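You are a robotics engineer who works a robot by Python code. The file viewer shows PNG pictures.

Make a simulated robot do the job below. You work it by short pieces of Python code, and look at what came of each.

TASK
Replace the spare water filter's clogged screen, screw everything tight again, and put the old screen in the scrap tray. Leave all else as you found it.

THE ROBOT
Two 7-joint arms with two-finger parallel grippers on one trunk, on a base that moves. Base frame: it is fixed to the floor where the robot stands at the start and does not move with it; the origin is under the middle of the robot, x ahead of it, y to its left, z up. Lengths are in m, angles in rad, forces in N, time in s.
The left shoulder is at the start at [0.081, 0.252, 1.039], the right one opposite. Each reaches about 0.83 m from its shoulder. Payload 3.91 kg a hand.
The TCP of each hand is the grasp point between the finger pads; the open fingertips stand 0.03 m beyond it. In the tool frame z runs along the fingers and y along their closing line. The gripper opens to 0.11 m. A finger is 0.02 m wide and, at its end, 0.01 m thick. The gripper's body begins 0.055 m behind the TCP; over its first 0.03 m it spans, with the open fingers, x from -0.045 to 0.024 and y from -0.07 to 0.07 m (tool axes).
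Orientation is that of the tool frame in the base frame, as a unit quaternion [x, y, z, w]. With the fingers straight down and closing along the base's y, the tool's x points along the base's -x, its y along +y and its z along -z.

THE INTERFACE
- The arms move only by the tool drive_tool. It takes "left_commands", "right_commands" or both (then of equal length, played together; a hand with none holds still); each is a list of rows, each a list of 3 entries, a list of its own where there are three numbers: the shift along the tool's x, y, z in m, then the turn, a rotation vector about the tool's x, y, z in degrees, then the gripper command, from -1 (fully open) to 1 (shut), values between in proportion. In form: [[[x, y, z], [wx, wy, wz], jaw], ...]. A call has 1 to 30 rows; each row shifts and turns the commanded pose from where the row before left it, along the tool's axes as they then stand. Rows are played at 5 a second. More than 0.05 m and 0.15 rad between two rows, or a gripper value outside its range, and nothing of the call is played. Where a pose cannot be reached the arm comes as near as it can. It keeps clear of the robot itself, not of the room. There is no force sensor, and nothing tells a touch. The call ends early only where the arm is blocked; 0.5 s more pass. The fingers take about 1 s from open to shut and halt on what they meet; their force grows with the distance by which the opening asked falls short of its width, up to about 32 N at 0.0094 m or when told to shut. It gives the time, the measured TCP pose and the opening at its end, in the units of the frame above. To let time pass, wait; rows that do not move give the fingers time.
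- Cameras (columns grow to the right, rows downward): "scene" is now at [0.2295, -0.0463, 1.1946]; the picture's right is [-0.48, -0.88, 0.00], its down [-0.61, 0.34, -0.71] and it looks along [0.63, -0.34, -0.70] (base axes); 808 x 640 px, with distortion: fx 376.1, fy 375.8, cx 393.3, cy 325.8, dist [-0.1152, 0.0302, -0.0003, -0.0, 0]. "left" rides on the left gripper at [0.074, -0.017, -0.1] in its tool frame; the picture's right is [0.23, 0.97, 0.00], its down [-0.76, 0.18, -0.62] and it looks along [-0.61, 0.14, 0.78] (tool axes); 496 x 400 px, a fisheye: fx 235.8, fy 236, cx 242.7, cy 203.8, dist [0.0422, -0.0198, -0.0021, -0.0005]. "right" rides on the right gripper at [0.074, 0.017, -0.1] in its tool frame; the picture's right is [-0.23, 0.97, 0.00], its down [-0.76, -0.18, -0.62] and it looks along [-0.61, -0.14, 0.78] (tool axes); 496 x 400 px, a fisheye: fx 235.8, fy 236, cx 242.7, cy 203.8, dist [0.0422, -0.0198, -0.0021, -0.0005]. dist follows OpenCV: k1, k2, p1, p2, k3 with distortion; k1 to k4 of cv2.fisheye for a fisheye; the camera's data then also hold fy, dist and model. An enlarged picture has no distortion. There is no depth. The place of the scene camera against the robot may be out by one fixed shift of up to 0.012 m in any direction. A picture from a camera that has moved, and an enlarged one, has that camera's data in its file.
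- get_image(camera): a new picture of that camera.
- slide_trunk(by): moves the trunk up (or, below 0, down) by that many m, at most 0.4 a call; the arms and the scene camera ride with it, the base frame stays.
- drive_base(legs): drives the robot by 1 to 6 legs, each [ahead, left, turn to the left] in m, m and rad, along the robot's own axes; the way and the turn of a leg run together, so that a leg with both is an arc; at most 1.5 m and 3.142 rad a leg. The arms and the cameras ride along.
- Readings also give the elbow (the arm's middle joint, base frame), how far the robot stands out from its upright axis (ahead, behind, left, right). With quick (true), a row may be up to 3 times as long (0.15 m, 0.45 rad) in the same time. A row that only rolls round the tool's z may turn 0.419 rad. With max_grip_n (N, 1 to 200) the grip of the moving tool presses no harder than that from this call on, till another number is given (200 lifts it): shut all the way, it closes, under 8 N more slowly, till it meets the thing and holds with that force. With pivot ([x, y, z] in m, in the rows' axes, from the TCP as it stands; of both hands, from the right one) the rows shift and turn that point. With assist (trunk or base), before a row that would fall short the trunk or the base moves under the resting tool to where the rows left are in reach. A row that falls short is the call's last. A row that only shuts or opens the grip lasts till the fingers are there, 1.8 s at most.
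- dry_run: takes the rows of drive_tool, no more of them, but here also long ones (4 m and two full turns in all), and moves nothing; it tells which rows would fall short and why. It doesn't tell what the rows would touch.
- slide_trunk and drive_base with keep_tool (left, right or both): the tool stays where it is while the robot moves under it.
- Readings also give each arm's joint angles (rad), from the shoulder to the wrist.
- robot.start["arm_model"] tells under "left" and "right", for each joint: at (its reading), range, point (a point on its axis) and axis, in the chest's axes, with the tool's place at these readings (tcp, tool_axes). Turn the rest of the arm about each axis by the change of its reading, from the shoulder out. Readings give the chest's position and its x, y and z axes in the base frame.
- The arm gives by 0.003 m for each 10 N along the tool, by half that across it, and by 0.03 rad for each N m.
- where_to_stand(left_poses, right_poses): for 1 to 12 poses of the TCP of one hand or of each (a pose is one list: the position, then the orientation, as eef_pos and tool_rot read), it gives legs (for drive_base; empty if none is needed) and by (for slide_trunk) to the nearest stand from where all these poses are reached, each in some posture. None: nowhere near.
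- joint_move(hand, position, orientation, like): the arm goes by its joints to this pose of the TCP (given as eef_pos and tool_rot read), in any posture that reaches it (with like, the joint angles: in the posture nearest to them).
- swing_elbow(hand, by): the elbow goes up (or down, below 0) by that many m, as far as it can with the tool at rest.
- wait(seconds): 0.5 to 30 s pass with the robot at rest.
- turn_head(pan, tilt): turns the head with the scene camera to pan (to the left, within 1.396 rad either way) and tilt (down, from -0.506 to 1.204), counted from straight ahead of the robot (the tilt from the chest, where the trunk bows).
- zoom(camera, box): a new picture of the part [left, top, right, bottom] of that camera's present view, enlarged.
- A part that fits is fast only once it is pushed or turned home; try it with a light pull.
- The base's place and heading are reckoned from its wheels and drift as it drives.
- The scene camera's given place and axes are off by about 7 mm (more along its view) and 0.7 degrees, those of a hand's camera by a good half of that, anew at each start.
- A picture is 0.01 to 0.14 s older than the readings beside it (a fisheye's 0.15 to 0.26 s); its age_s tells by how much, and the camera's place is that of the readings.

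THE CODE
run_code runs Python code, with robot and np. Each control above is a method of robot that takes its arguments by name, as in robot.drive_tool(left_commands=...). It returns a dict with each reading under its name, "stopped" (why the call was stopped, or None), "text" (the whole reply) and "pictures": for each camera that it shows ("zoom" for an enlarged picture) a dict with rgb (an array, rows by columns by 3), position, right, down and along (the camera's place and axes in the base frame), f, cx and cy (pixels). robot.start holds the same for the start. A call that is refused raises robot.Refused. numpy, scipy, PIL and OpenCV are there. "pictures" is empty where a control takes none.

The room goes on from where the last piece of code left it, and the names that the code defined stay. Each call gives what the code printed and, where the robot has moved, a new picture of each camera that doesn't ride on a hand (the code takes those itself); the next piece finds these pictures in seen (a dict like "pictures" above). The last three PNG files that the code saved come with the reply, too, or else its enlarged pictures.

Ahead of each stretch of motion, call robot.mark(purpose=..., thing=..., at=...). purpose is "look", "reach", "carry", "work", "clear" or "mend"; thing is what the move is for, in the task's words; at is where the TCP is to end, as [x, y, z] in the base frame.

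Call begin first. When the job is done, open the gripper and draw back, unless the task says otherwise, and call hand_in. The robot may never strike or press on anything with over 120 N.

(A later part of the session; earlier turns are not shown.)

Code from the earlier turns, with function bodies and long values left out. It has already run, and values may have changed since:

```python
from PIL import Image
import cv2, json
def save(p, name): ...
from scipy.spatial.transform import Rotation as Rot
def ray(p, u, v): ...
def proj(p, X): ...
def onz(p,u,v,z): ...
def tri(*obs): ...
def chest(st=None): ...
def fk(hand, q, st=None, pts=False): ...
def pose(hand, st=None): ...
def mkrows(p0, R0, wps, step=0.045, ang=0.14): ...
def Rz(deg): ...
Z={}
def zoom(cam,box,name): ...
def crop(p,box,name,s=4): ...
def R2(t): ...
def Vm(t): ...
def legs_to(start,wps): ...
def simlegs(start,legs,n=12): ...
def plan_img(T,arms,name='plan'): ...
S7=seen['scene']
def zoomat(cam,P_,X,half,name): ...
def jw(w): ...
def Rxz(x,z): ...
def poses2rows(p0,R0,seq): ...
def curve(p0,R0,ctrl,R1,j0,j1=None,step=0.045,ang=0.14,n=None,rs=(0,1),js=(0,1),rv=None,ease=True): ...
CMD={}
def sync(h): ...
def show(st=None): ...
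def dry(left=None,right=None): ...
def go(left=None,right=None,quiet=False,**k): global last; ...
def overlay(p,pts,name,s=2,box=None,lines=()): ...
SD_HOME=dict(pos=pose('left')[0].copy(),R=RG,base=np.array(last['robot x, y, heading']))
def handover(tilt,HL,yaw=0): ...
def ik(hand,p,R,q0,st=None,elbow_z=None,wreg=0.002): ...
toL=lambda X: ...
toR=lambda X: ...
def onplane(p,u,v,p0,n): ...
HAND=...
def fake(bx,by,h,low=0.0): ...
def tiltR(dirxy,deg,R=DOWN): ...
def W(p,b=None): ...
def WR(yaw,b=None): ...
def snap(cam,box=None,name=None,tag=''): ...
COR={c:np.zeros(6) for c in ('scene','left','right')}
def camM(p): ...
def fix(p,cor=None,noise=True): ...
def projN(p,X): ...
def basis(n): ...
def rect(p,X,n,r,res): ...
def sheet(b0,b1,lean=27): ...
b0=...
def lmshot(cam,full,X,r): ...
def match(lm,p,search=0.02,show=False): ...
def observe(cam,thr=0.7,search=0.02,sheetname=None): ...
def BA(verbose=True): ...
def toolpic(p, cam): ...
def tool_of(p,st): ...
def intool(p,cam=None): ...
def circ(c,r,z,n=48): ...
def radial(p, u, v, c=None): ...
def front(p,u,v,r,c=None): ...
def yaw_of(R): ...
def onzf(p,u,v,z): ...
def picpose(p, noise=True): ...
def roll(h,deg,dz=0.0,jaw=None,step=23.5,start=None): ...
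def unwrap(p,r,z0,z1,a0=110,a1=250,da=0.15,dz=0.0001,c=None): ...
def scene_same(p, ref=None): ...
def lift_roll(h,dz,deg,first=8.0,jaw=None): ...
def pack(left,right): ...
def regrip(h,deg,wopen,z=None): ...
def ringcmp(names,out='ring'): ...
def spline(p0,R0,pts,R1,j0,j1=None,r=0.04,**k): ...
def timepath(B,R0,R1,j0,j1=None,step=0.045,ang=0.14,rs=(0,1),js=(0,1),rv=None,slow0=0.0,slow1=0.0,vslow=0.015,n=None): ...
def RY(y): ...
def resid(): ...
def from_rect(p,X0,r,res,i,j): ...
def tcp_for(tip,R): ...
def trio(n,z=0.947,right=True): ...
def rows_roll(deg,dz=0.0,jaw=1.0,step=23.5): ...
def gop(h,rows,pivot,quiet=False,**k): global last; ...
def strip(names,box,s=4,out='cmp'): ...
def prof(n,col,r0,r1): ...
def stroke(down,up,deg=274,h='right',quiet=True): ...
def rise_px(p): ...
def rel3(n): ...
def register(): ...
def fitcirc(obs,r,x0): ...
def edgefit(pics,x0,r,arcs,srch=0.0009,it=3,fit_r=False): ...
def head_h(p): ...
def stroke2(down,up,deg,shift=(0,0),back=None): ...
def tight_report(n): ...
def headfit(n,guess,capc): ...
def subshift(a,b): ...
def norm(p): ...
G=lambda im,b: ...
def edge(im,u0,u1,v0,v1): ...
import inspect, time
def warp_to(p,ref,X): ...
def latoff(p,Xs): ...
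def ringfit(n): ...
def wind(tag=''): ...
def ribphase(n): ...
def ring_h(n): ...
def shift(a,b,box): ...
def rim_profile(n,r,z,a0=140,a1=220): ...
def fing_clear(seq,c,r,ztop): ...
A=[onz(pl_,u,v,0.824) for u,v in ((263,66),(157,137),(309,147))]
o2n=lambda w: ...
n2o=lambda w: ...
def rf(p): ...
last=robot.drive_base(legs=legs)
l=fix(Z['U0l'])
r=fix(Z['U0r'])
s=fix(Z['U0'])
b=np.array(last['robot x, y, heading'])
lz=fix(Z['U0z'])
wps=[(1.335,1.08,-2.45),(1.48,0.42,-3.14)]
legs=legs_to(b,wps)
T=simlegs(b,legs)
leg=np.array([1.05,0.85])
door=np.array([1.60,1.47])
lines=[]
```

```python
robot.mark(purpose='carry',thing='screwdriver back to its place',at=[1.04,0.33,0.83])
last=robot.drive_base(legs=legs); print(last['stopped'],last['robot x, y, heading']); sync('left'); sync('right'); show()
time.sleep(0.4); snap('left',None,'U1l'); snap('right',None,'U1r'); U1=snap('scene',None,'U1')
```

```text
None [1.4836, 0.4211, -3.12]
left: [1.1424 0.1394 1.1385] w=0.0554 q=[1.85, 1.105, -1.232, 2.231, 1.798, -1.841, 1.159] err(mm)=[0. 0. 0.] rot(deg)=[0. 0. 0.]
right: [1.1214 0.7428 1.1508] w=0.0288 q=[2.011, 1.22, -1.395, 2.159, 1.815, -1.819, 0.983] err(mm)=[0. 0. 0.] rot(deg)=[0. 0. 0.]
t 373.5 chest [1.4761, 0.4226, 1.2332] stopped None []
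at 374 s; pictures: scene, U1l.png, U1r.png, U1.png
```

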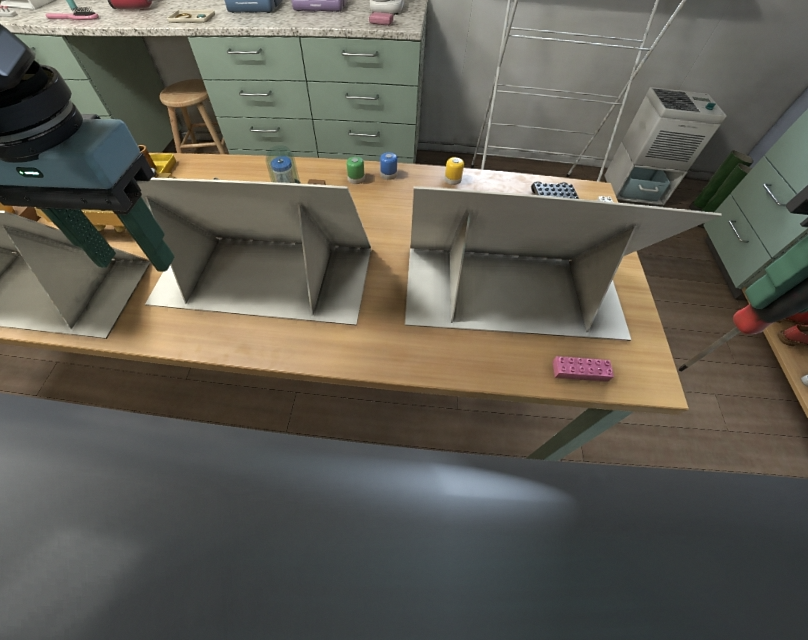

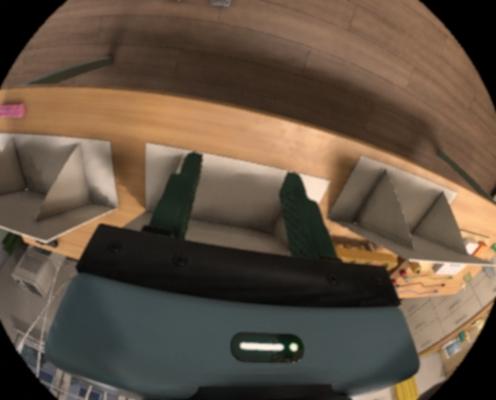

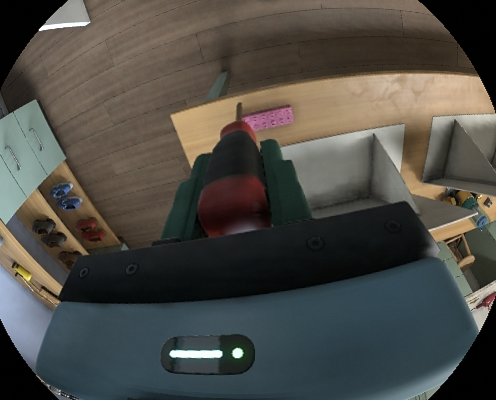

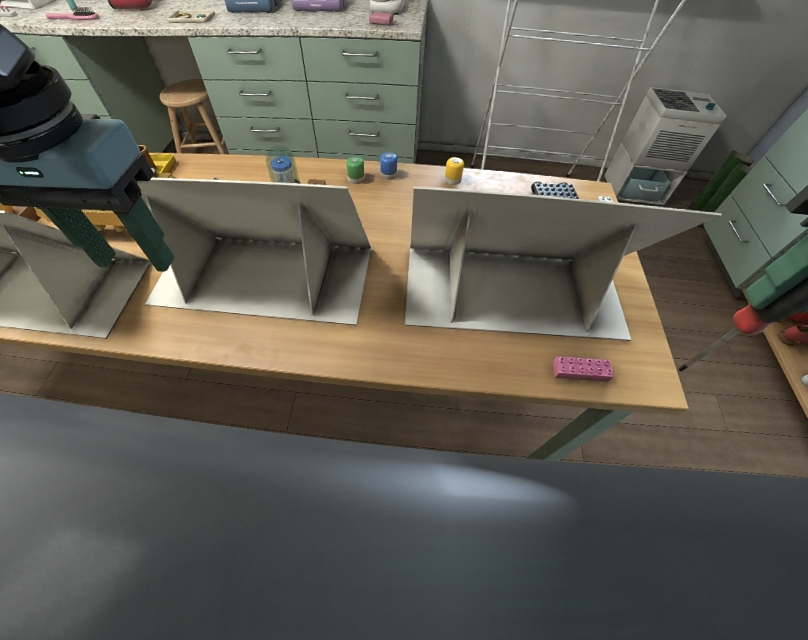

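```python
def refine(p,pts):
    g=cv2.cvtColor(p['rgb'],cv2.COLOR_RGB2GRAY); a=np.array(pts,np.float32).reshape(-1,1,2)
    return cv2.cornerSubPix(g,a.copy(),(3,3),(-1,-1),(3,40,0.01)).reshape(-1,2)
S7['cam']='scene'
a=refine(S7,[(145,317),(362,330),(411,330),(634,337),(693,405)]); c=refine(U1,[(146,304),(357,323),(405,324),(630,339),(688,408)])
print(a,c)
A=np.array([onz(fix(S7),*u,0.80)[:2] for u in a]); C=np.array([onz(fix(U1),*u,0.80)[:2] for u in c])
Am,Cm=A.mean(0),C.mean(0); Hh=(A-Am).T@(C-Cm); th2=np.arctan2(Hh[0,1]-Hh[1,0],Hh[0,0]+Hh[1,1])
m2=lambda p:np.r_[Cm+R2(th2)@(np.array(p[:2])-Am),p[2]]
print(np.round(A,4),np.round(C,4),np.degrees(th2),np.round(np.array([m2(np.r_[x,0])[:2] for x in A])-C,4))
PH=m2(SD_HOME['pos']); RHm=Rz(np.degrees(th2))*SD_HOME['R']; print('home',PH,RHm.as_matrix().round(3))
b=np.array(last['robot x, y, heading']); b0=SD_HOME['base']
print('home in robot frame now',R2(-b[2])@(PH[:2]-b[:2]),'then',R2(-b0[2])@(SD_HOME['pos'][:2]-b0[:2]))
print('tip then',onz(fix(S7),299,349,0.803),'end then',onz(fix(S7),417,355,0.814))
snap('scene',[660,250,808,385],'U1z'); snap('right',[190,85,290,185],'U1rz')
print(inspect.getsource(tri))
```

```text
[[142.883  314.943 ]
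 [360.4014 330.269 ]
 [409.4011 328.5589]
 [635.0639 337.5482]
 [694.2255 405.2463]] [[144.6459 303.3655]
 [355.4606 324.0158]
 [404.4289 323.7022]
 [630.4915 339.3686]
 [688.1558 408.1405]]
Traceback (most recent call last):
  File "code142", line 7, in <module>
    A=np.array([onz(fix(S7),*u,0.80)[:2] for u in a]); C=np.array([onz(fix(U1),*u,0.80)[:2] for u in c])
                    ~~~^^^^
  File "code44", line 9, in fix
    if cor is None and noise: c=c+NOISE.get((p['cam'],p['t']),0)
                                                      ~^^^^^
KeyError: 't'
at 374 s; pictures: none, as the robot has not moved
```

```python
S7['t']=-1
A=np.array([onz(fix(S7),*u,0.80)[:2] for u in a]); C=np.array([onz(fix(U1),*u,0.80)[:2] for u in c])
Am,Cm=A.mean(0),C.mean(0); Hh=(A-Am).T@(C-Cm); th2=np.arctan2(Hh[0,1]-Hh[1,0],Hh[0,0]+Hh[1,1])
m2=lambda p:np.r_[Cm+R2(th2)@(np.array(p[:2])-Am),p[2]]
print(np.round(A,4),np.round(C,4),np.degrees(th2),np.round(np.array([m2(np.r_[x,0])[:2] for x in A])-C,4))
PH=m2(SD_HOME['pos']); RHm=Rz(np.degrees(th2))*SD_HOME['R']; print('home',PH,RHm.as_matrix().round(3))
b=np.array(last['robot x, y, heading']); b0=SD_HOME['base']
print('home in robot frame now',R2(-b[2])@(PH[:2]-b[:2]),'then',R2(-b0[2])@(SD_HOME['pos'][:2]-b0[:2]))
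print('tip then',onz(fix(S7),299,349,0.803),'end then',onz(fix(S7),417,355,0.814))
snap('scene',[660,250,808,385],'U1z'); snap('right',[190,85,290,185],'U1rz')
save(Z['sd7'],'sd7.png')
```

```text
[[ 1.0434 -0.0963]
 [ 1.0238  0.3264]
 [ 1.0091  0.4131]
 [ 0.9756  0.8341]
 [ 1.1025  0.9131]] [[ 0.986  -0.1269]
 [ 0.9822  0.2953]
 [ 0.9705  0.3832]
 [ 0.9528  0.8044]
 [ 1.0813  0.8801]] -2.0731392789439163 [[ 0.0003 -0.0003]
 [-0.0002  0.0006]
 [-0.0001 -0.0002]
 [-0.0006  0.0007]
 [ 0.0006 -0.0007]]
home [1.0385 0.3199 0.8299] [[ 0.032 -0.999  0.   ]
 [-0.999 -0.032 -0.   ]
 [ 0.     0.    -1.   ]]
home in robot frame now [0.4472 0.0916] then [0.4371 0.0828]
tip then [1.0773 0.2276 0.803 ] end then [1.069  0.4312 0.814 ]
at 374 s; pictures: U1z.png, U1rz.png, sd7.png
```

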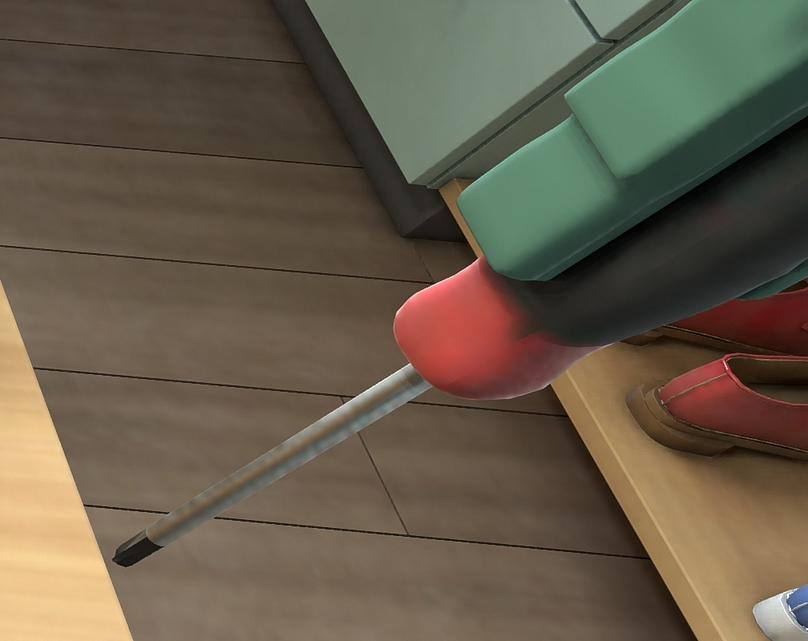

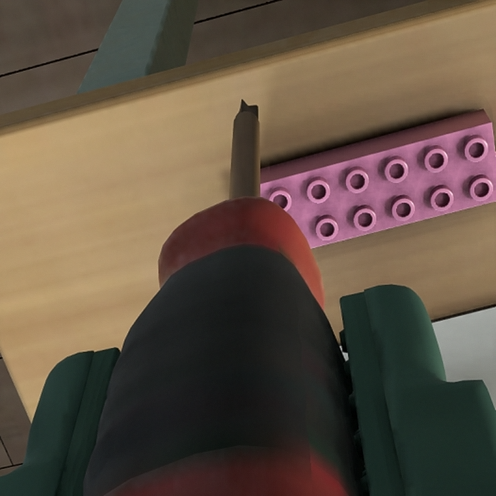

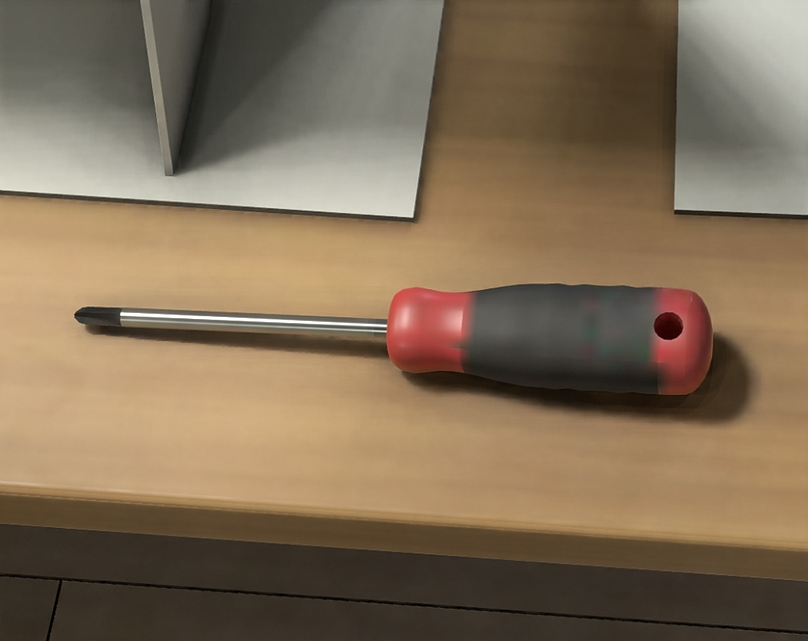

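```python
X,e=tri((fix(Z['U1z']),113,561),(fix(Z['U1rz']),243,101)); pR,RR_=pose('right'); print('tip in tool',RR_.inv().apply(X-pR),e)
db=np.r_[b[:2]-HAND['base'][:2],0]
HLp=HAND['L'][0]+db; HRp=HAND['R'][0]+db; HLr=HAND['L'][1]; HRr=HAND['R'][1]
pl,Rl=CMD['left']; pR,RR_=CMD['right']
pre=HLp-HLr.apply([0,0,0.06])
sl=curve(pl,Rl,[(pl+pre)/2+[0,0,0.02],pre],HLr,jw(0.055),jw(0.05))
sr=curve(pR,RR_,[HRp],HRr,1.0,n=len(sl))
print(len(sl),len(sr),HLp,HRp,pre)
dry(left=sl,right=sr)
for h,seq in (('left',sl),('right',sr)):
    q=last[h+'_joint angles']
    for s_ in seq: q,ep,er,mg,el=ik(h,s_[0],s_[1],q)
    print(h,np.round(q,2),round(ep,4),round(mg,2),np.round(el,3))
```

```text
tip in tool [-0.0063  0.0005  0.1822] [0.0061 0.0061]
13 13 [1.1424 0.3665 1.0023] [1.1373 0.4207 1.0247] [1.1451 0.3283 1.0485]
rows 13 every row is in reach
left [ 1.44  0.92 -1.25  2.32  1.52 -1.05 -0.19] 0.0 0.19 [ 1.254 -0.081  1.151]
right [ 1.5   0.72 -1.46  2.17  1.51 -0.77  1.3 ] 0.0 0.34 [1.194 0.867 1.142]
at 374 s; pictures: scene
```

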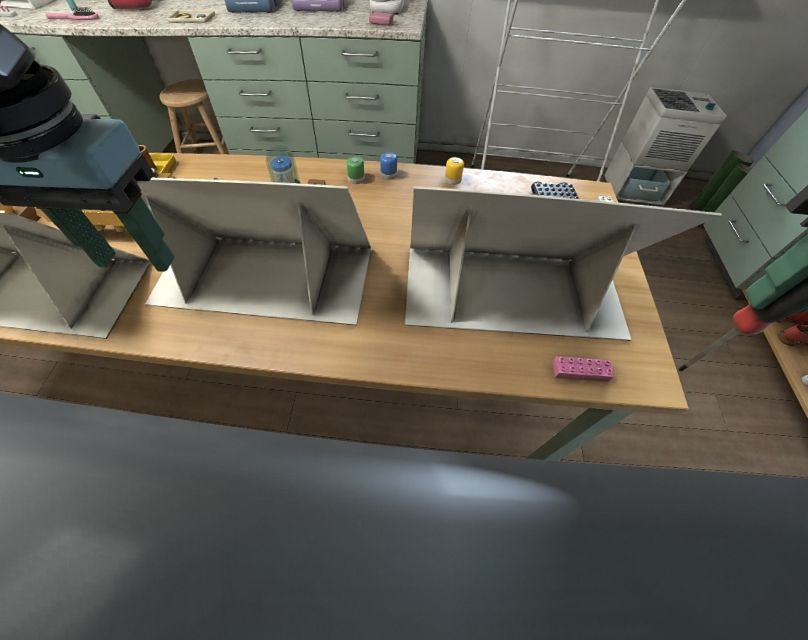

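```python
robot.mark(purpose='carry',thing='screwdriver: hand it back to the left hand',at=[float(x) for x in HLp])
go(left=sl,right=sr,max_grip_n=200)
time.sleep(0.4)
snap('left',[150,70,330,250],'U2l'); snap('right',[170,70,310,210],'U2r'); snap('scene',[250,250,560,480],'U2')
```

```text
left: [1.1428 0.3266 1.0491] w=0.0499 q=[1.429, 0.923, -1.234, 2.314, 1.534, -1.054, -0.195] err(mm)=[-2.3 -1.7  0.6] rot(deg)=[ 0.41 -0.09  0.05]
right: [1.1377 0.4197 1.024 ] w=0.0288 q=[1.496, 0.717, -1.464, 2.168, 1.513, -0.77, 1.297] err(mm)=[ 0.4 -1.  -0.7] rot(deg)=[ 0.11 -0.15 -0.05]
t 376.8 chest [1.4763, 0.4222, 1.2341] stopped None [("left joints allow a turn about the tool's z of", [2.793, -3.142]), ("right joints allow a turn about the tool's z of", [1.745, -4.189])]
at 377 s; pictures: scene, U2l.png, U2r.png, U2.png
```

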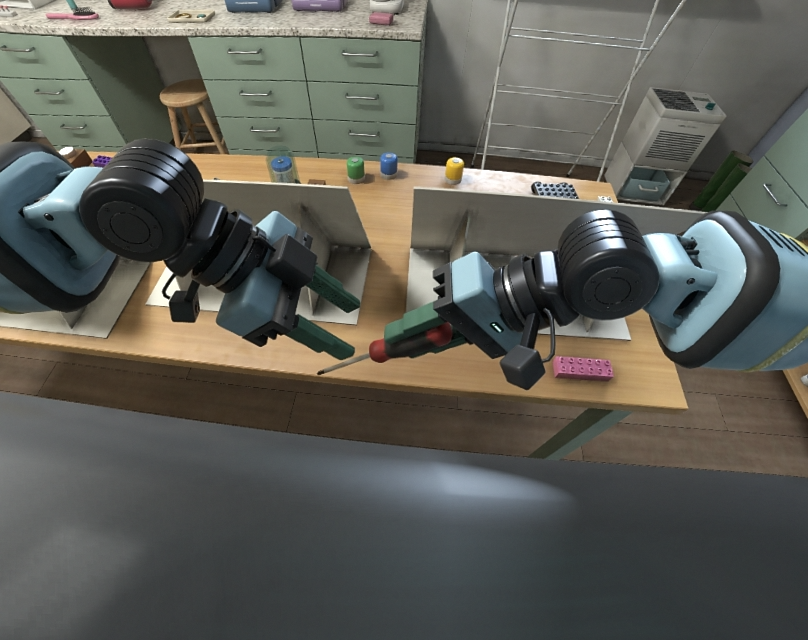

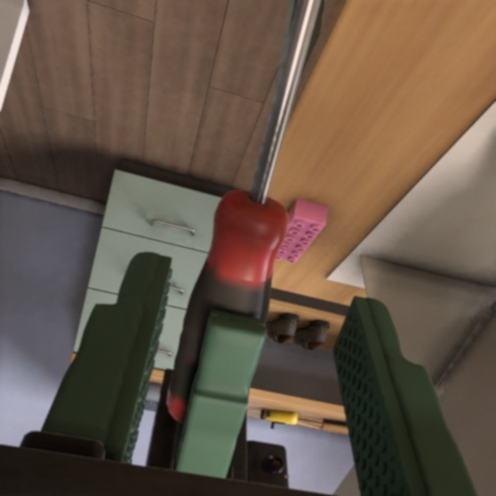

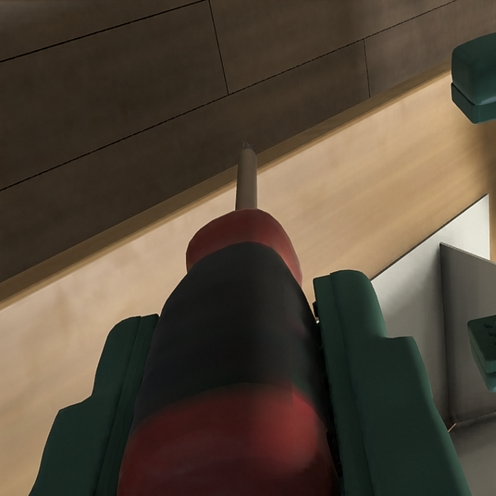

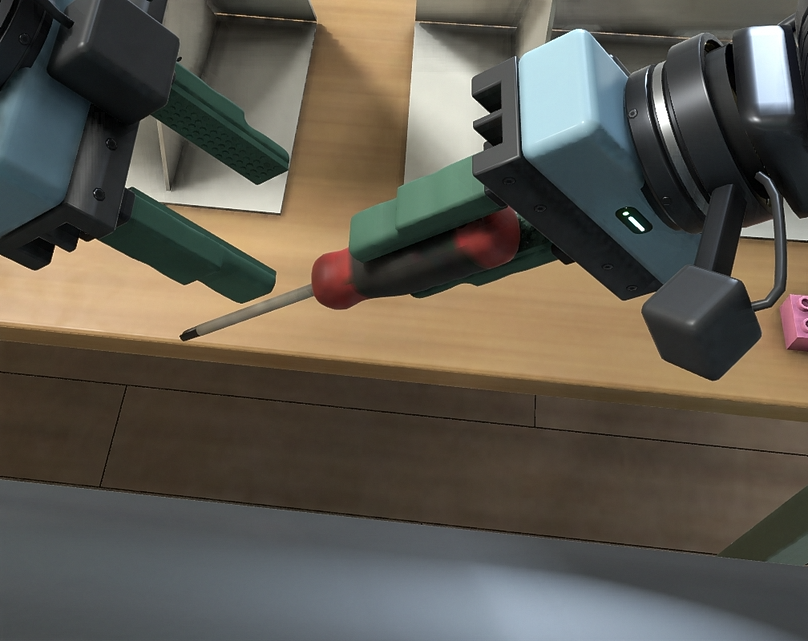

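```python
X,e=tri((fix(Z['U2l']),260,203),(fix(Z['U2']),314,289)); pR,RR_=pose('right'); pl,Rl=pose('left')
print('shaft root',X,e,'in right',RR_.inv().apply(X-pR),'in left now',Rl.inv().apply(X-pl),'in left at goal',HLr.inv().apply(X-HLp))
X2,e2=tri((fix(Z['U2r']),245,143),(fix(Z['U2']),180,339)); print('tip',RR_.inv().apply(X2-pR),e2,'left goal',HLr.inv().apply(X2-HLp))
ft=[pR+RR_.apply([x,y,0.03]) for x in (-0.01,0.01) for y in (-0.0144,-0.0244)]
print(np.round([HLr.inv().apply(f-HLp) for f in ft],4))
overlay(fix(Z['U2l']),ft+[pR+RR_.apply([0,0,0.056]),pl+Rl.apply([0,0,0.076])],'oL',s=2)
```

```text
shaft root [1.1445 0.3548 0.9917] [0.0002 0.0002] in right [0.0023 0.0176 0.0706] in left now [ 0.0155 -0.0035  0.0619] in left at goal [ 0.0159 -0.0012  0.0006]
tip [-0.0067  0.0009  0.1851] [0.0038 0.0038] left goal [0.1301 0.0083 0.0187]
[[-0.0252  0.0106  0.0322]
 [-0.0253  0.0106  0.0422]
 [-0.0251 -0.0094  0.032 ]
 [-0.0252 -0.0094  0.042 ]]
at 377 s; pictures: oL.png
```

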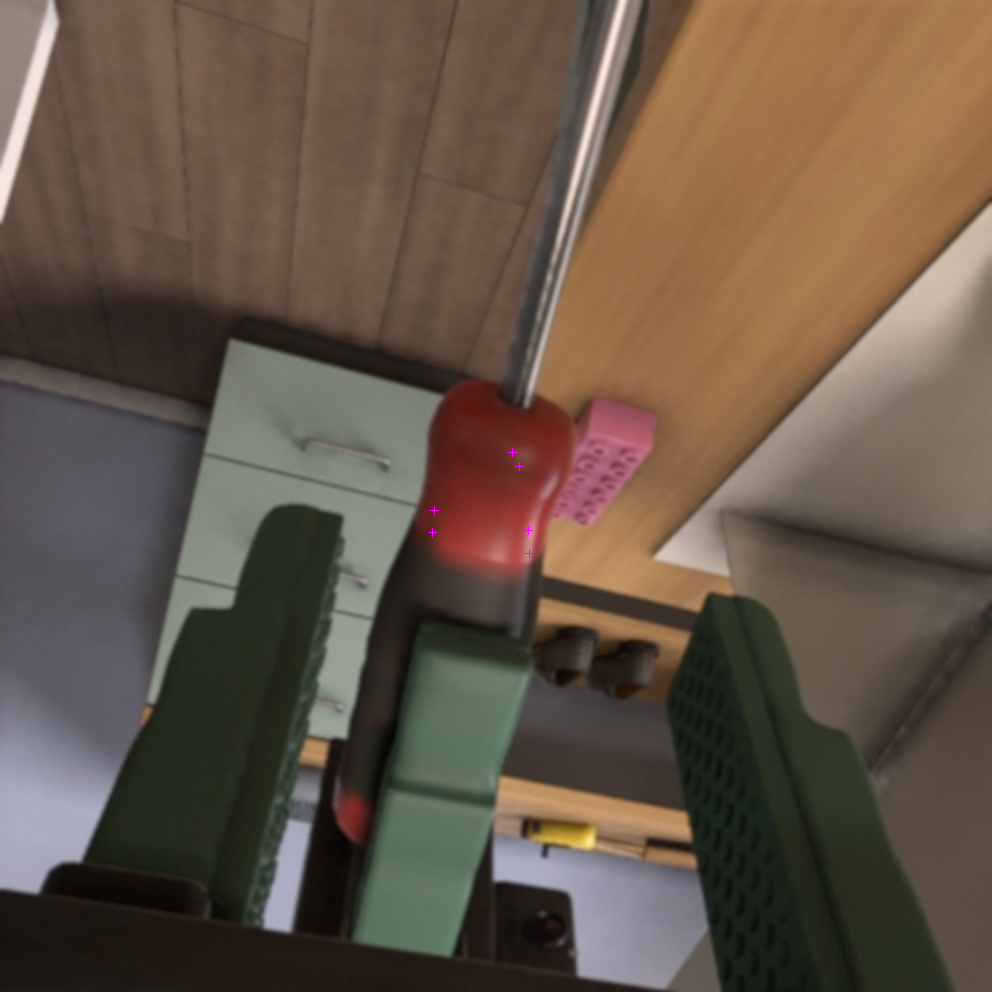

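```python
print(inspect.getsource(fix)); print(COR)
pR,RR_=pose('right'); pl,Rl=pose('left')
for f,nm in ((lambda p:p,'raw'),(fix,'fix')):
    X,e=tri((f(Z['U2l']),260,203),(f(Z['U2']),314,289)); X2,e2=tri((f(Z['U2r']),245,143),(f(Z['U2']),180,339))
    print(nm,'root in right',np.round(RR_.inv().apply(X-pR),4),e,'tip',np.round(RR_.inv().apply(X2-pR),4),e2)
    # left camera alone, with the point on the right hand's mid-plane
    o,d=ray(f(Z['U2l']),260,203); n=RR_.apply([0,1,0]); Y=o+d*((pR+RR_.apply([0,-0.001,0])-o)@n)/(d@n); print('   root on mid-plane: right',np.round(RR_.inv().apply(Y-pR),4),'left goal',np.round(HLr.inv().apply(Y-HLp),4))
    o,d=ray(f(Z['U2l']),211,312); Y=o+d*((pR+RR_.apply([0,0.0244,0])-o)@n)/(d@n); print('   fingertip corner',np.round(RR_.inv().apply(Y-pR),4))
    o,d=ray(f(Z['U2l']),265,323); Y=o+d*((pR+RR_.apply([0,0.0244,0])-o)@n)/(d@n); print('   fingertip corner',np.round(RR_.inv().apply(Y-pR),4))
```

```text
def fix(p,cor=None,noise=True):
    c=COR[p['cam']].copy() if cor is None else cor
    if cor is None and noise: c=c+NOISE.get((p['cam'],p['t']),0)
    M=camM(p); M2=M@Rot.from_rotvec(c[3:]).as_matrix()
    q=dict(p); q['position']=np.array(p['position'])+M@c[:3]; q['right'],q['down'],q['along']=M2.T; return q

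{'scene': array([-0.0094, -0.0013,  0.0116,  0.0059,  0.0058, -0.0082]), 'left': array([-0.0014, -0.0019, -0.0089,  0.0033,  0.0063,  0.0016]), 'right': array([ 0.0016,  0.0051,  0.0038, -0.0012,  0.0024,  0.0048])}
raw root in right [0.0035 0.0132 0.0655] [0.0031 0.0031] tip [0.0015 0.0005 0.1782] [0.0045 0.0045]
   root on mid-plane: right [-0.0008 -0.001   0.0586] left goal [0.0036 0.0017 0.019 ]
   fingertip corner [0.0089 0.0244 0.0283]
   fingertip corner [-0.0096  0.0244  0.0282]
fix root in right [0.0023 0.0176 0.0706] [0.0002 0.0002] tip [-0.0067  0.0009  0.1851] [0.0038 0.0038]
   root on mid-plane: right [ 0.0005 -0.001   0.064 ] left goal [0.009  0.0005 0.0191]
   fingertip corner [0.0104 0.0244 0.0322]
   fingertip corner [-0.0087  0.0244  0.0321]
at 377 s; pictures: none, as the robot has not moved
```

```python
err=pose('left')[0]-CMD['left'][0]
goal=HLp+HLr.apply([0,0.0005,0.002])-0.7*err
pl,Rl=CMD['left']
sl=spline(pl,Rl,[goal],HLr,jw(0.05),slow1=0.005,vslow=0.012,step=0.03)
robot.mark(purpose='reach',thing='screwdriver neck',at=[float(x) for x in goal])
go(left=sl)
time.sleep(0.3); snap('left',[150,70,330,250],'U3l'); snap('right',[170,70,310,210],'U3r')
pR,RR_=pose('right'); pl,Rl=pose('left'); print('rel',Rl.inv().apply(pR-pl),HAND['relp'])
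```

```text
left: [1.1415 0.368  1.0008] w=0.0499 q=[1.347, 0.784, -1.318, 2.251, 1.333, -1.012, -0.124] err(mm)=[-1.9 -0.9  0.5] rot(deg)=[ 0.34 -0.17  0.02]
right: [1.1377 0.4197 1.024 ] w=0.0288 q=[1.496, 0.716, -1.464, 2.168, 1.513, -0.77, 1.297] err(mm)=[ 0.4 -1.  -0.7] rot(deg)=[ 0.11 -0.15 -0.05]
t 378.1 chest [1.4762, 0.4224, 1.2341] stopped None [("left joints allow a turn about the tool's z of", [2.967, -3.142])]
rel [-0.0546 -0.0003  0.0155] [-0.0562  0.0009  0.0175]
at 378 s; pictures: scene, U3l.png, U3r.png
```

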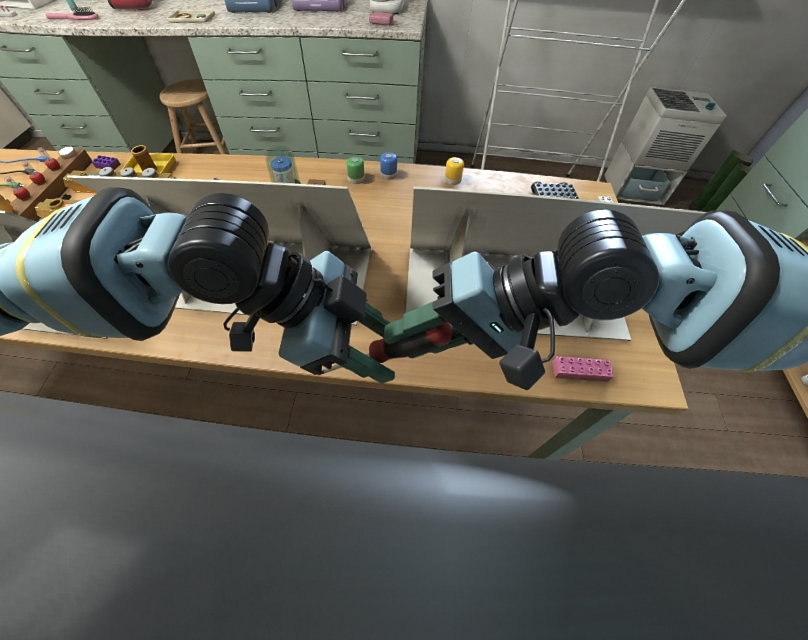

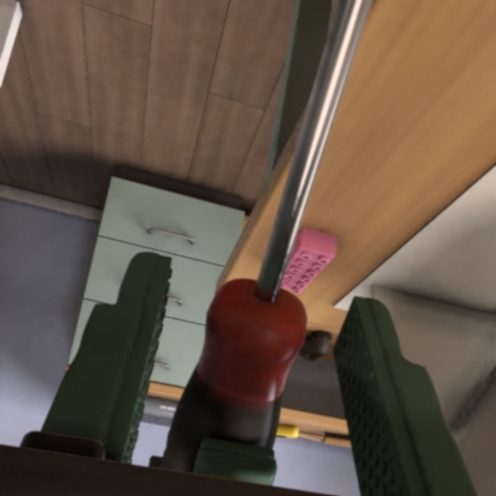

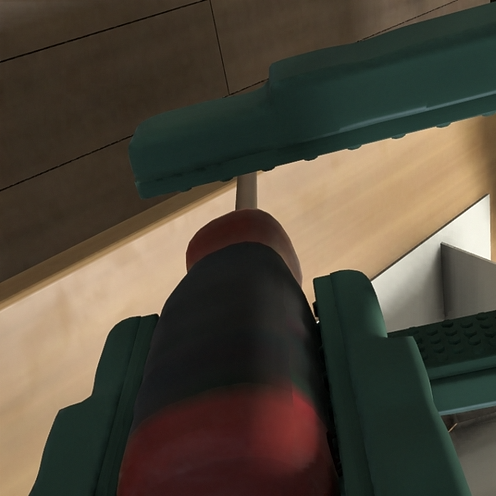

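```python
pl,Rl=CMD['left']
go(left=[(pl,Rl,1.0)],max_grip_n=200)
time.sleep(0.3); snap('left',[150,70,330,250],'U4l')
def same_view(p,ref):
    # reproject p (same camera mount) into ref's intrinsics, by directions in the camera's tool-fixed frame
    def toolM(q):
        P_,R_=picpose(q); return R_.inv().apply(np.array([q['right'],q['down'],q['along']]))
    H_,W_=ref['rgb'].shape[:2]; u,v=np.meshgrid(np.arange(W_),np.arange(H_)); Mr,Mp=toolM(ref),toolM(p)
    d=np.stack([(u-ref['cx'])/ref['f'],(v-ref['cy'])/ref['f'],np.ones_like(u,float)],-1)@Mr@Mp.T
    return cv2.remap(p['rgb'],(p['cx']+p['f']*d[...,0]/d[...,2]).astype(np.float32),(p['cy']+p['f']*d[...,1]/d[...,2]).astype(np.float32),cv2.INTER_CUBIC)
ims=[Z['U4l']['rgb']]
for n in ('L9z','L10z'):
    p=Z[n]; print(n,p['f'],p['cx'],p['cy'],Z['U4l']['f'],Z['U4l']['cx'],Z['U4l']['cy'])
    M=np.array([[p['f']/Z['U4l']['f'],0,p['cx']-Z['U4l']['cx']*p['f']/Z['U4l']['f']],[0,p['f']/Z['U4l']['f'],p['cy']-Z['U4l']['cy']*p['f']/Z['U4l']['f']]])
    ims.append(cv2.warpAffine(p['rgb'],M,(496,496),flags=cv2.INTER_CUBIC|cv2.WARP_INVERSE_MAP))
Image.fromarray(np.hstack(ims)).save('cmp.png')
```

```text
left: [1.1438 0.3692 1.0004] w=0.0264 q=[1.347, 0.784, -1.319, 2.251, 1.333, -1.012, -0.124] err(mm)=[0.4 0.3 0.1] rot(deg)=[ 0.34 -0.17  0.02]
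right: [1.1372 0.4198 1.0239] w=0.0288 q=[1.496, 0.717, -1.464, 2.168, 1.51, -0.768, 1.299] err(mm)=[-0.1 -0.9 -0.8] rot(deg)=[ 0.11 -0.04 -0.1 ]
t 378.6 chest [1.4763, 0.4223, 1.234] stopped None [("left joints allow a turn about the tool's z of", [2.967, -3.142])]
L9z 270.8 217.9 371.9 556.1 256.1 374.8
L10z 270.8 217.9 371.9 556.1 256.1 374.8
at 379 s; pictures: scene, U4l.png, cmp.png
```

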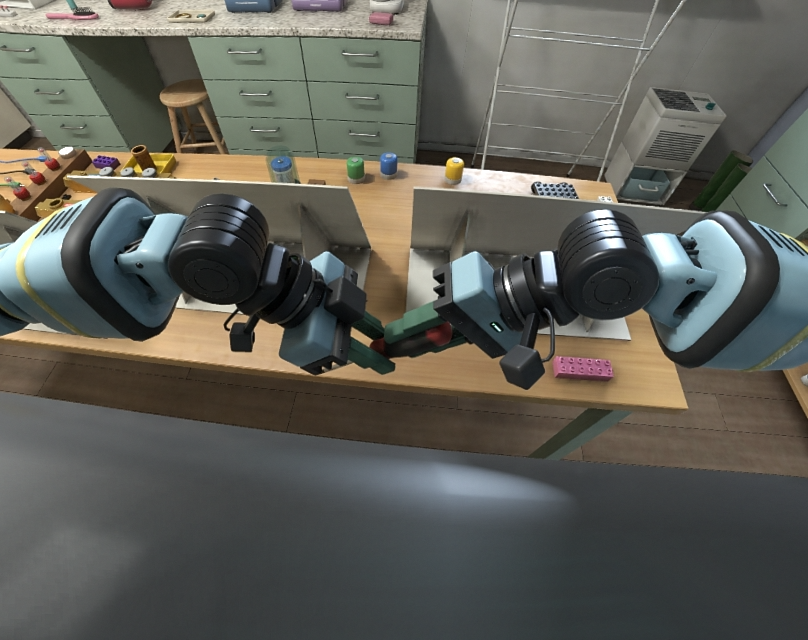

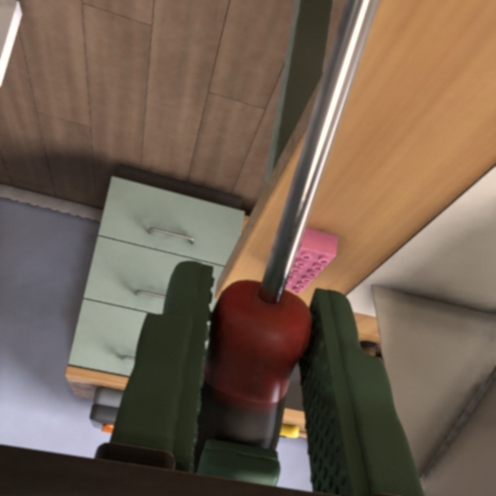

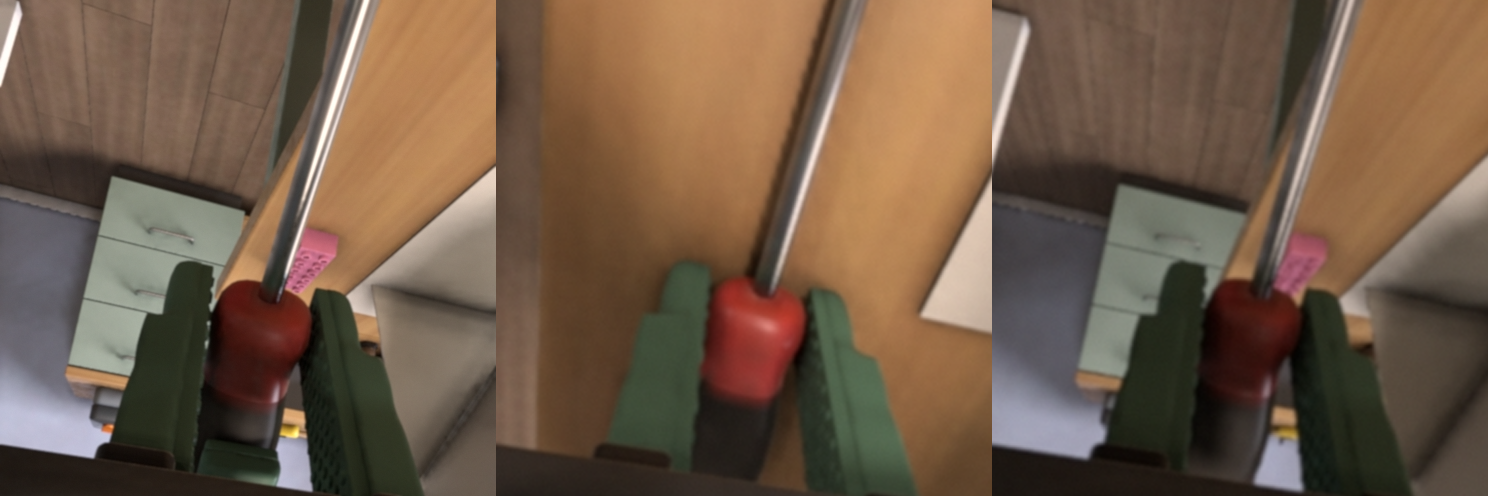

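```python
A=np.array([onz(S7,*u,0.80)[:2] for u in a]); C=np.array([onz(U1,*u,0.80)[:2] for u in c])
Am,Cm=A.mean(0),C.mean(0); Hh=(A-Am).T@(C-Cm); th2=np.arctan2(Hh[0,1]-Hh[1,0],Hh[0,0]+Hh[1,1])
print('raw mapping',m2(SD_HOME['pos']),np.degrees(th2),'vs',PH)
pl,Rl=CMD['left']; pR,RR_=CMD['right']
back=pR-RR_.apply([0,0,0.10])
sr=spline(pR,RR_,[back,(1.17,0.66,1.13)],Rot.from_rotvec(0.5*(WR(0)*RR_.inv()).as_rotvec())*RR_,jw(0.06),-1.0,r=0.02,rs=(0.4,1),js=(0.4,1),slow0=0.0,vslow=0.02)
k=next(i for i,s_ in enumerate(sr) if np.linalg.norm(s_[0]-pR)>0.085)+1
sl_=spline(pl,Rl,[(1.09,0.335,0.93),(PH[0]+0.002,PH[1],0.885),(PH[0],PH[1],0.845)],RHm,1.0,r=[0.05,0.025],rs=(0,0.65),step=0.035,slow1=0.005)
sl=[(pl,Rl,1.0)]*k+sl_
print(k,len(sr),len(sl))
for s_ in sl_: print(np.round(s_[0],3),'tip',np.round(s_[0]+s_[1].apply([0.115,0,0.018]),3),'end',np.round(s_[0]+s_[1].apply([-0.095,0,0.016]),3))
t=dry(left=[(pl,Rl,1.0)]+sl,right=[(pR,RR_,jw(0.06))]+sr)
if 'every row is in reach' in t and np.linalg.norm(m2(SD_HOME['pos'])-PH)<0.004:
    robot.mark(purpose='clear',thing='right hand off the screwdriver',at=[1.17,0.66,1.13])
    go(right=[(pR,RR_,jw(0.06))],quiet=True)
    print(last['left_width'],last['right_width'])
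    robot.mark(purpose='carry',thing='screwdriver back to its place',at=[float(x) for x in PH])
    go(left=sl,right=sr)
    time.sleep(0.4); snap('left',None,'U5l'); snap('scene',[250,250,480,420],'U5')
```

```text
raw mapping [1.0381 0.3201 0.8299] -2.067797731569461 vs [1.0385 0.3199 0.8299]
3 7 11
[1.132 0.362 0.986] tip [1.138 0.276 0.907] end [1.126 0.45  1.025]
[1.118 0.353 0.966] tip [1.123 0.257 0.9  ] end [1.112 0.445 0.993]
[1.103 0.344 0.947] tip [1.108 0.24  0.895] end [1.098 0.439 0.961]
[1.087 0.336 0.929] tip [1.091 0.226 0.891] end [1.083 0.432 0.93 ]
[1.069 0.329 0.911] tip [1.073 0.215 0.889] end [1.066 0.424 0.899]
[1.048 0.322 0.889] tip [1.052 0.207 0.871] end [1.045 0.417 0.873]
[1.039 0.32  0.862] tip [1.043 0.205 0.844] end [1.036 0.415 0.846]
[1.038 0.32  0.845] tip [1.042 0.205 0.827] end [1.035 0.415 0.829]
rows 12 every row is in reach
0.0264 0.06
left: [1.0363 0.3182 0.8443] w=0.0264 q=[1.435, 0.438, -1.616, 1.6, 1.201, -1.374, -0.347] err(mm)=[-2.2 -1.7 -0.7] rot(deg)=[ 0.16  0.   -0.04]
right: [1.1725 0.6599 1.1306] w=0.11 q=[1.768, 1.312, -1.218, 2.353, 1.99, -1.417, 1.042] err(mm)=[ 2.5 -0.1  0.6] rot(deg)=[ 0.04  0.12 -0.07]
t 382.2 chest [1.4761, 0.4223, 1.2338] stopped None [("left joints allow a turn about the tool's z of", [2.618, -4.189]), ("right joints allow a turn about the tool's z of", [1.92, -4.014])]
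at 382 s; pictures: scene, U5l.png, U5.png
```

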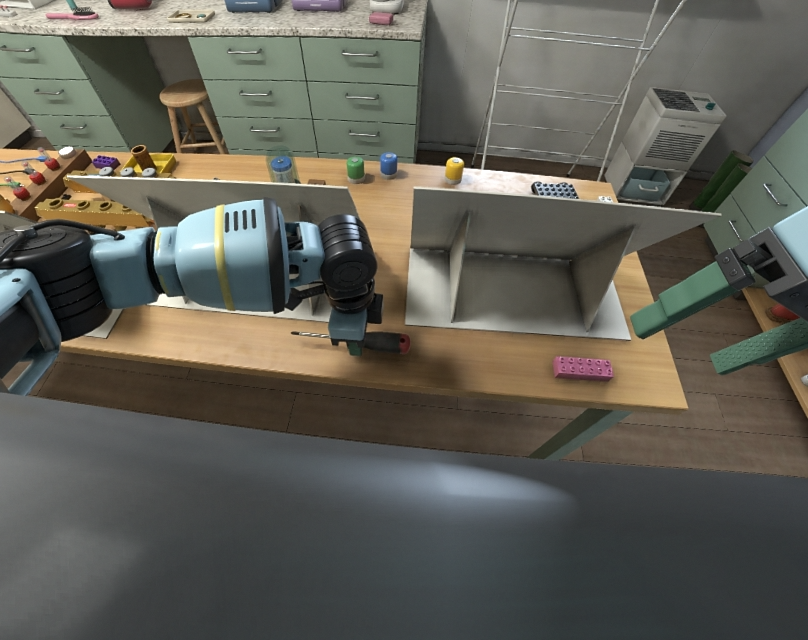

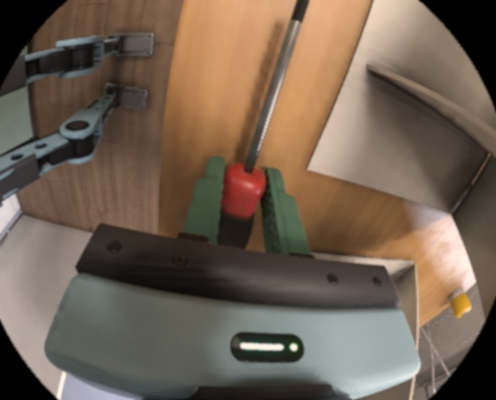

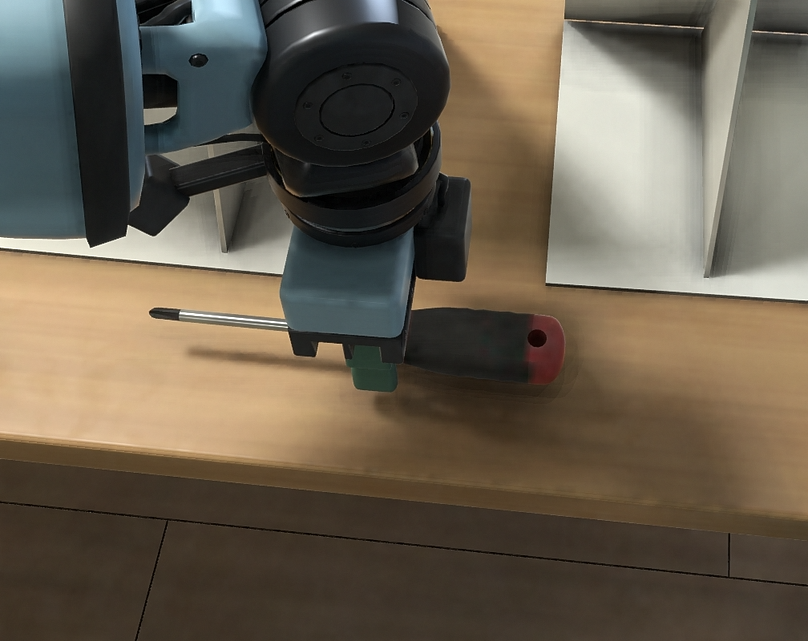

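```python
pl,Rl=CMD['left']
tgt=np.array([PH[0]+0.001,PH[1]+0.001,0.8303])
sl=[(np.r_[tgt[:2],z],Rl,1.0) for z in (0.838,0.833,0.8303)]
go(left=sl)
time.sleep(0.3); snap('left',[150,70,330,250],'U6l'); snap('scene',[280,300,430,390],'U6')
robot.mark(purpose='clear',thing='screwdriver',at=[1.16,0.17,1.12])
go(left=[(tgt,Rl,jw(0.030)),(tgt,Rl,jw(0.044))])
time.sleep(0.5); snap('left',[150,70,330,250],'U7l'); snap('scene',[280,300,430,390],'U7')
Image.fromarray(np.hstack([Z['U6l']['rgb'],Z['U7l']['rgb']])).save('cmp.png')
```

```text
left: [1.0381 0.3207 0.8303] w=0.0264 q=[1.428, 0.428, -1.646, 1.578, 1.196, -1.339, -0.346] err(mm)=[-1.4 -0.2  0. ] rot(deg)=[ 0.24 -0.08 -0.04]
right: [1.1725 0.6599 1.1304] w=0.11 q=[1.77, 1.312, -1.216, 2.353, 1.99, -1.417, 1.044] err(mm)=[ 2.5 -0.1  0.4] rot(deg)=[ 0.04  0.12 -0.07]
t 383.1 chest [1.4758, 0.4223, 1.2322] stopped None [("left joints allow a turn about the tool's z of", [2.618, -4.189])]
left: [1.0383 0.3206 0.8303] w=0.0436 q=[1.428, 0.428, -1.646, 1.58, 1.194, -1.339, -0.346] err(mm)=[-1.2 -0.3  0. ] rot(deg)=[ 0.24 -0.08 -0.04]
right: [1.1725 0.6599 1.1304] w=0.11 q=[1.77, 1.312, -1.216, 2.353, 1.99, -1.417, 1.044] err(mm)=[ 2.5 -0.1  0.4] rot(deg)=[ 0.04  0.12 -0.07]
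t 383.8 chest [1.4759, 0.4223, 1.2322] stopped None [("left joints allow a turn about the tool's z of", [2.618, -4.189])]
at 384 s; pictures: scene, U7l.png, U7.png, cmp.png
```

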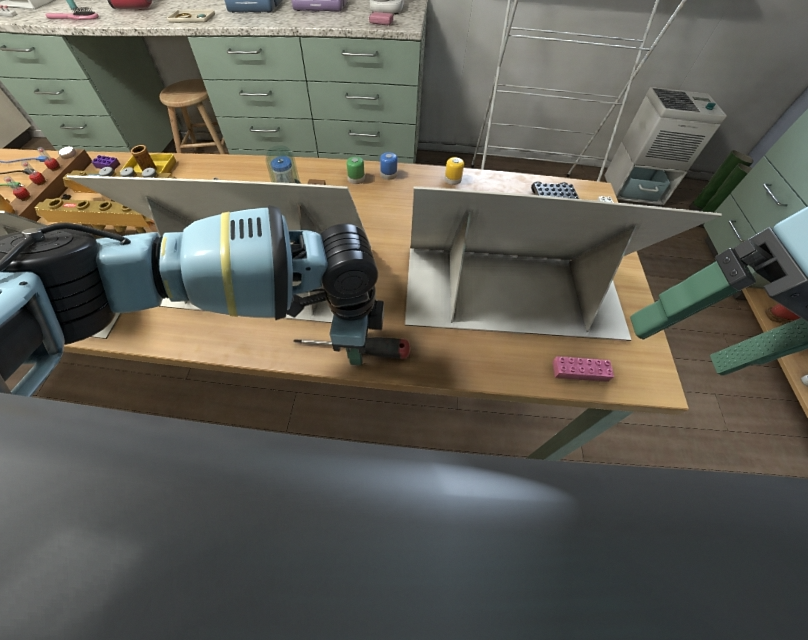

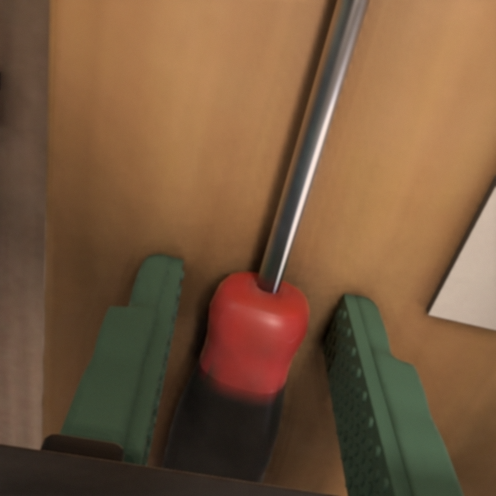

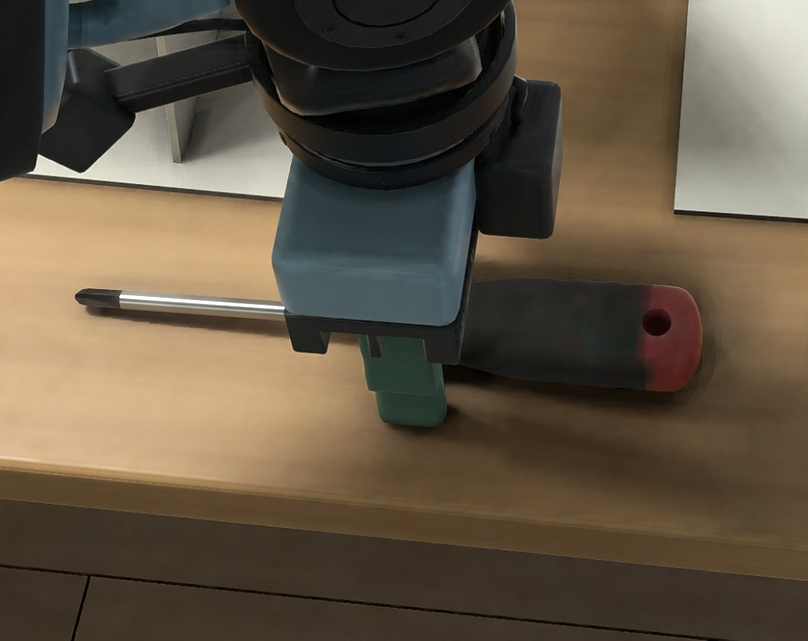

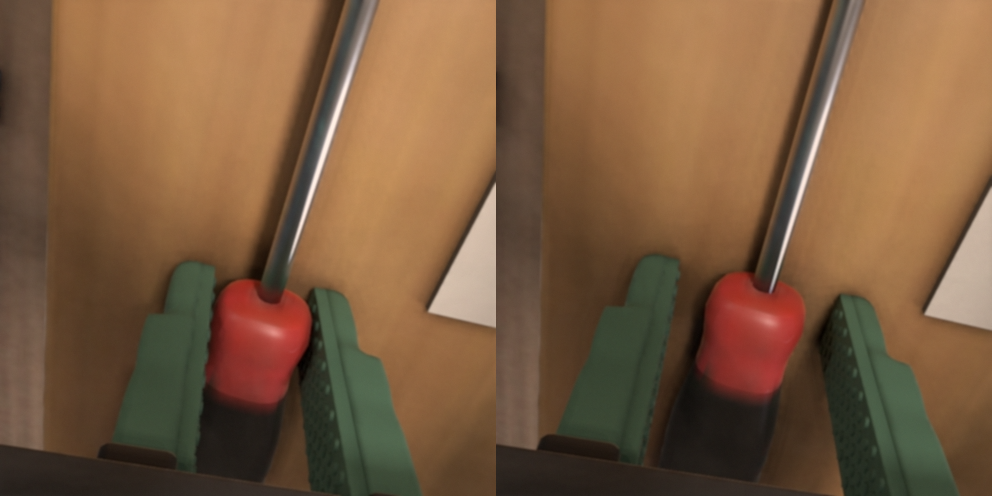

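```python
pl,Rl=CMD['left']
sl=spline(pl,Rl,[pl+[0.002,0,0.08],(1.15,0.17,1.10)],Rz(30)*Rl,jw(0.044),-1.0,r=0.04,rs=(0.3,1),js=(0.35,1),slow0=0.01)
t=dry(left=sl)
if 'every row is in reach' in t:
    robot.mark(purpose='clear',thing='screwdriver',at=[1.15,0.17,1.10])
    go(left=sl)
    time.sleep(1.0)
    U8=snap('scene',None,'U8f'); snap('scene',[280,300,430,390],'U8'); snap('scene',[90,125,410,215],'U8b')
    for nm,(p0,uv0,uv1,z) in dict(tip=(Z['sd7'],(75,315),(75,297),0.806),hole=(Z['sd7'],(668,326),(657,322),0.828)).items():
        print(nm,np.round(m2(onz(p0,*uv0,z)),4),np.round(onz(Z['U8'],*uv1,z),4))
```

```text
rows 10 every row is in reach
left: [1.1506 0.168  1.0995] w=0.1099 q=[1.803, 1.054, -1.311, 2.306, 1.714, -1.752, 0.236] err(mm)=[ 0.6 -2.  -0.5] rot(deg)=[-0.04  0.16  0.28]
right: [1.1727 0.6599 1.1304] w=0.11 q=[1.77, 1.312, -1.216, 2.353, 1.991, -1.417, 1.044] err(mm)=[ 2.7 -0.1  0.4] rot(deg)=[ 0.04  0.12 -0.07]
t 386.3 chest [1.476, 0.4222, 1.232] stopped None [("left joints allow a turn about the tool's z of", [3.142, -2.793])]
tip [1.0385 0.1985 0.806 ] [1.0387 0.1972 0.806 ]
hole [1.039  0.3915 0.828 ] [1.0386 0.3905 0.828 ]
at 386 s; pictures: scene, U8f.png, U8.png, U8b.png
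```

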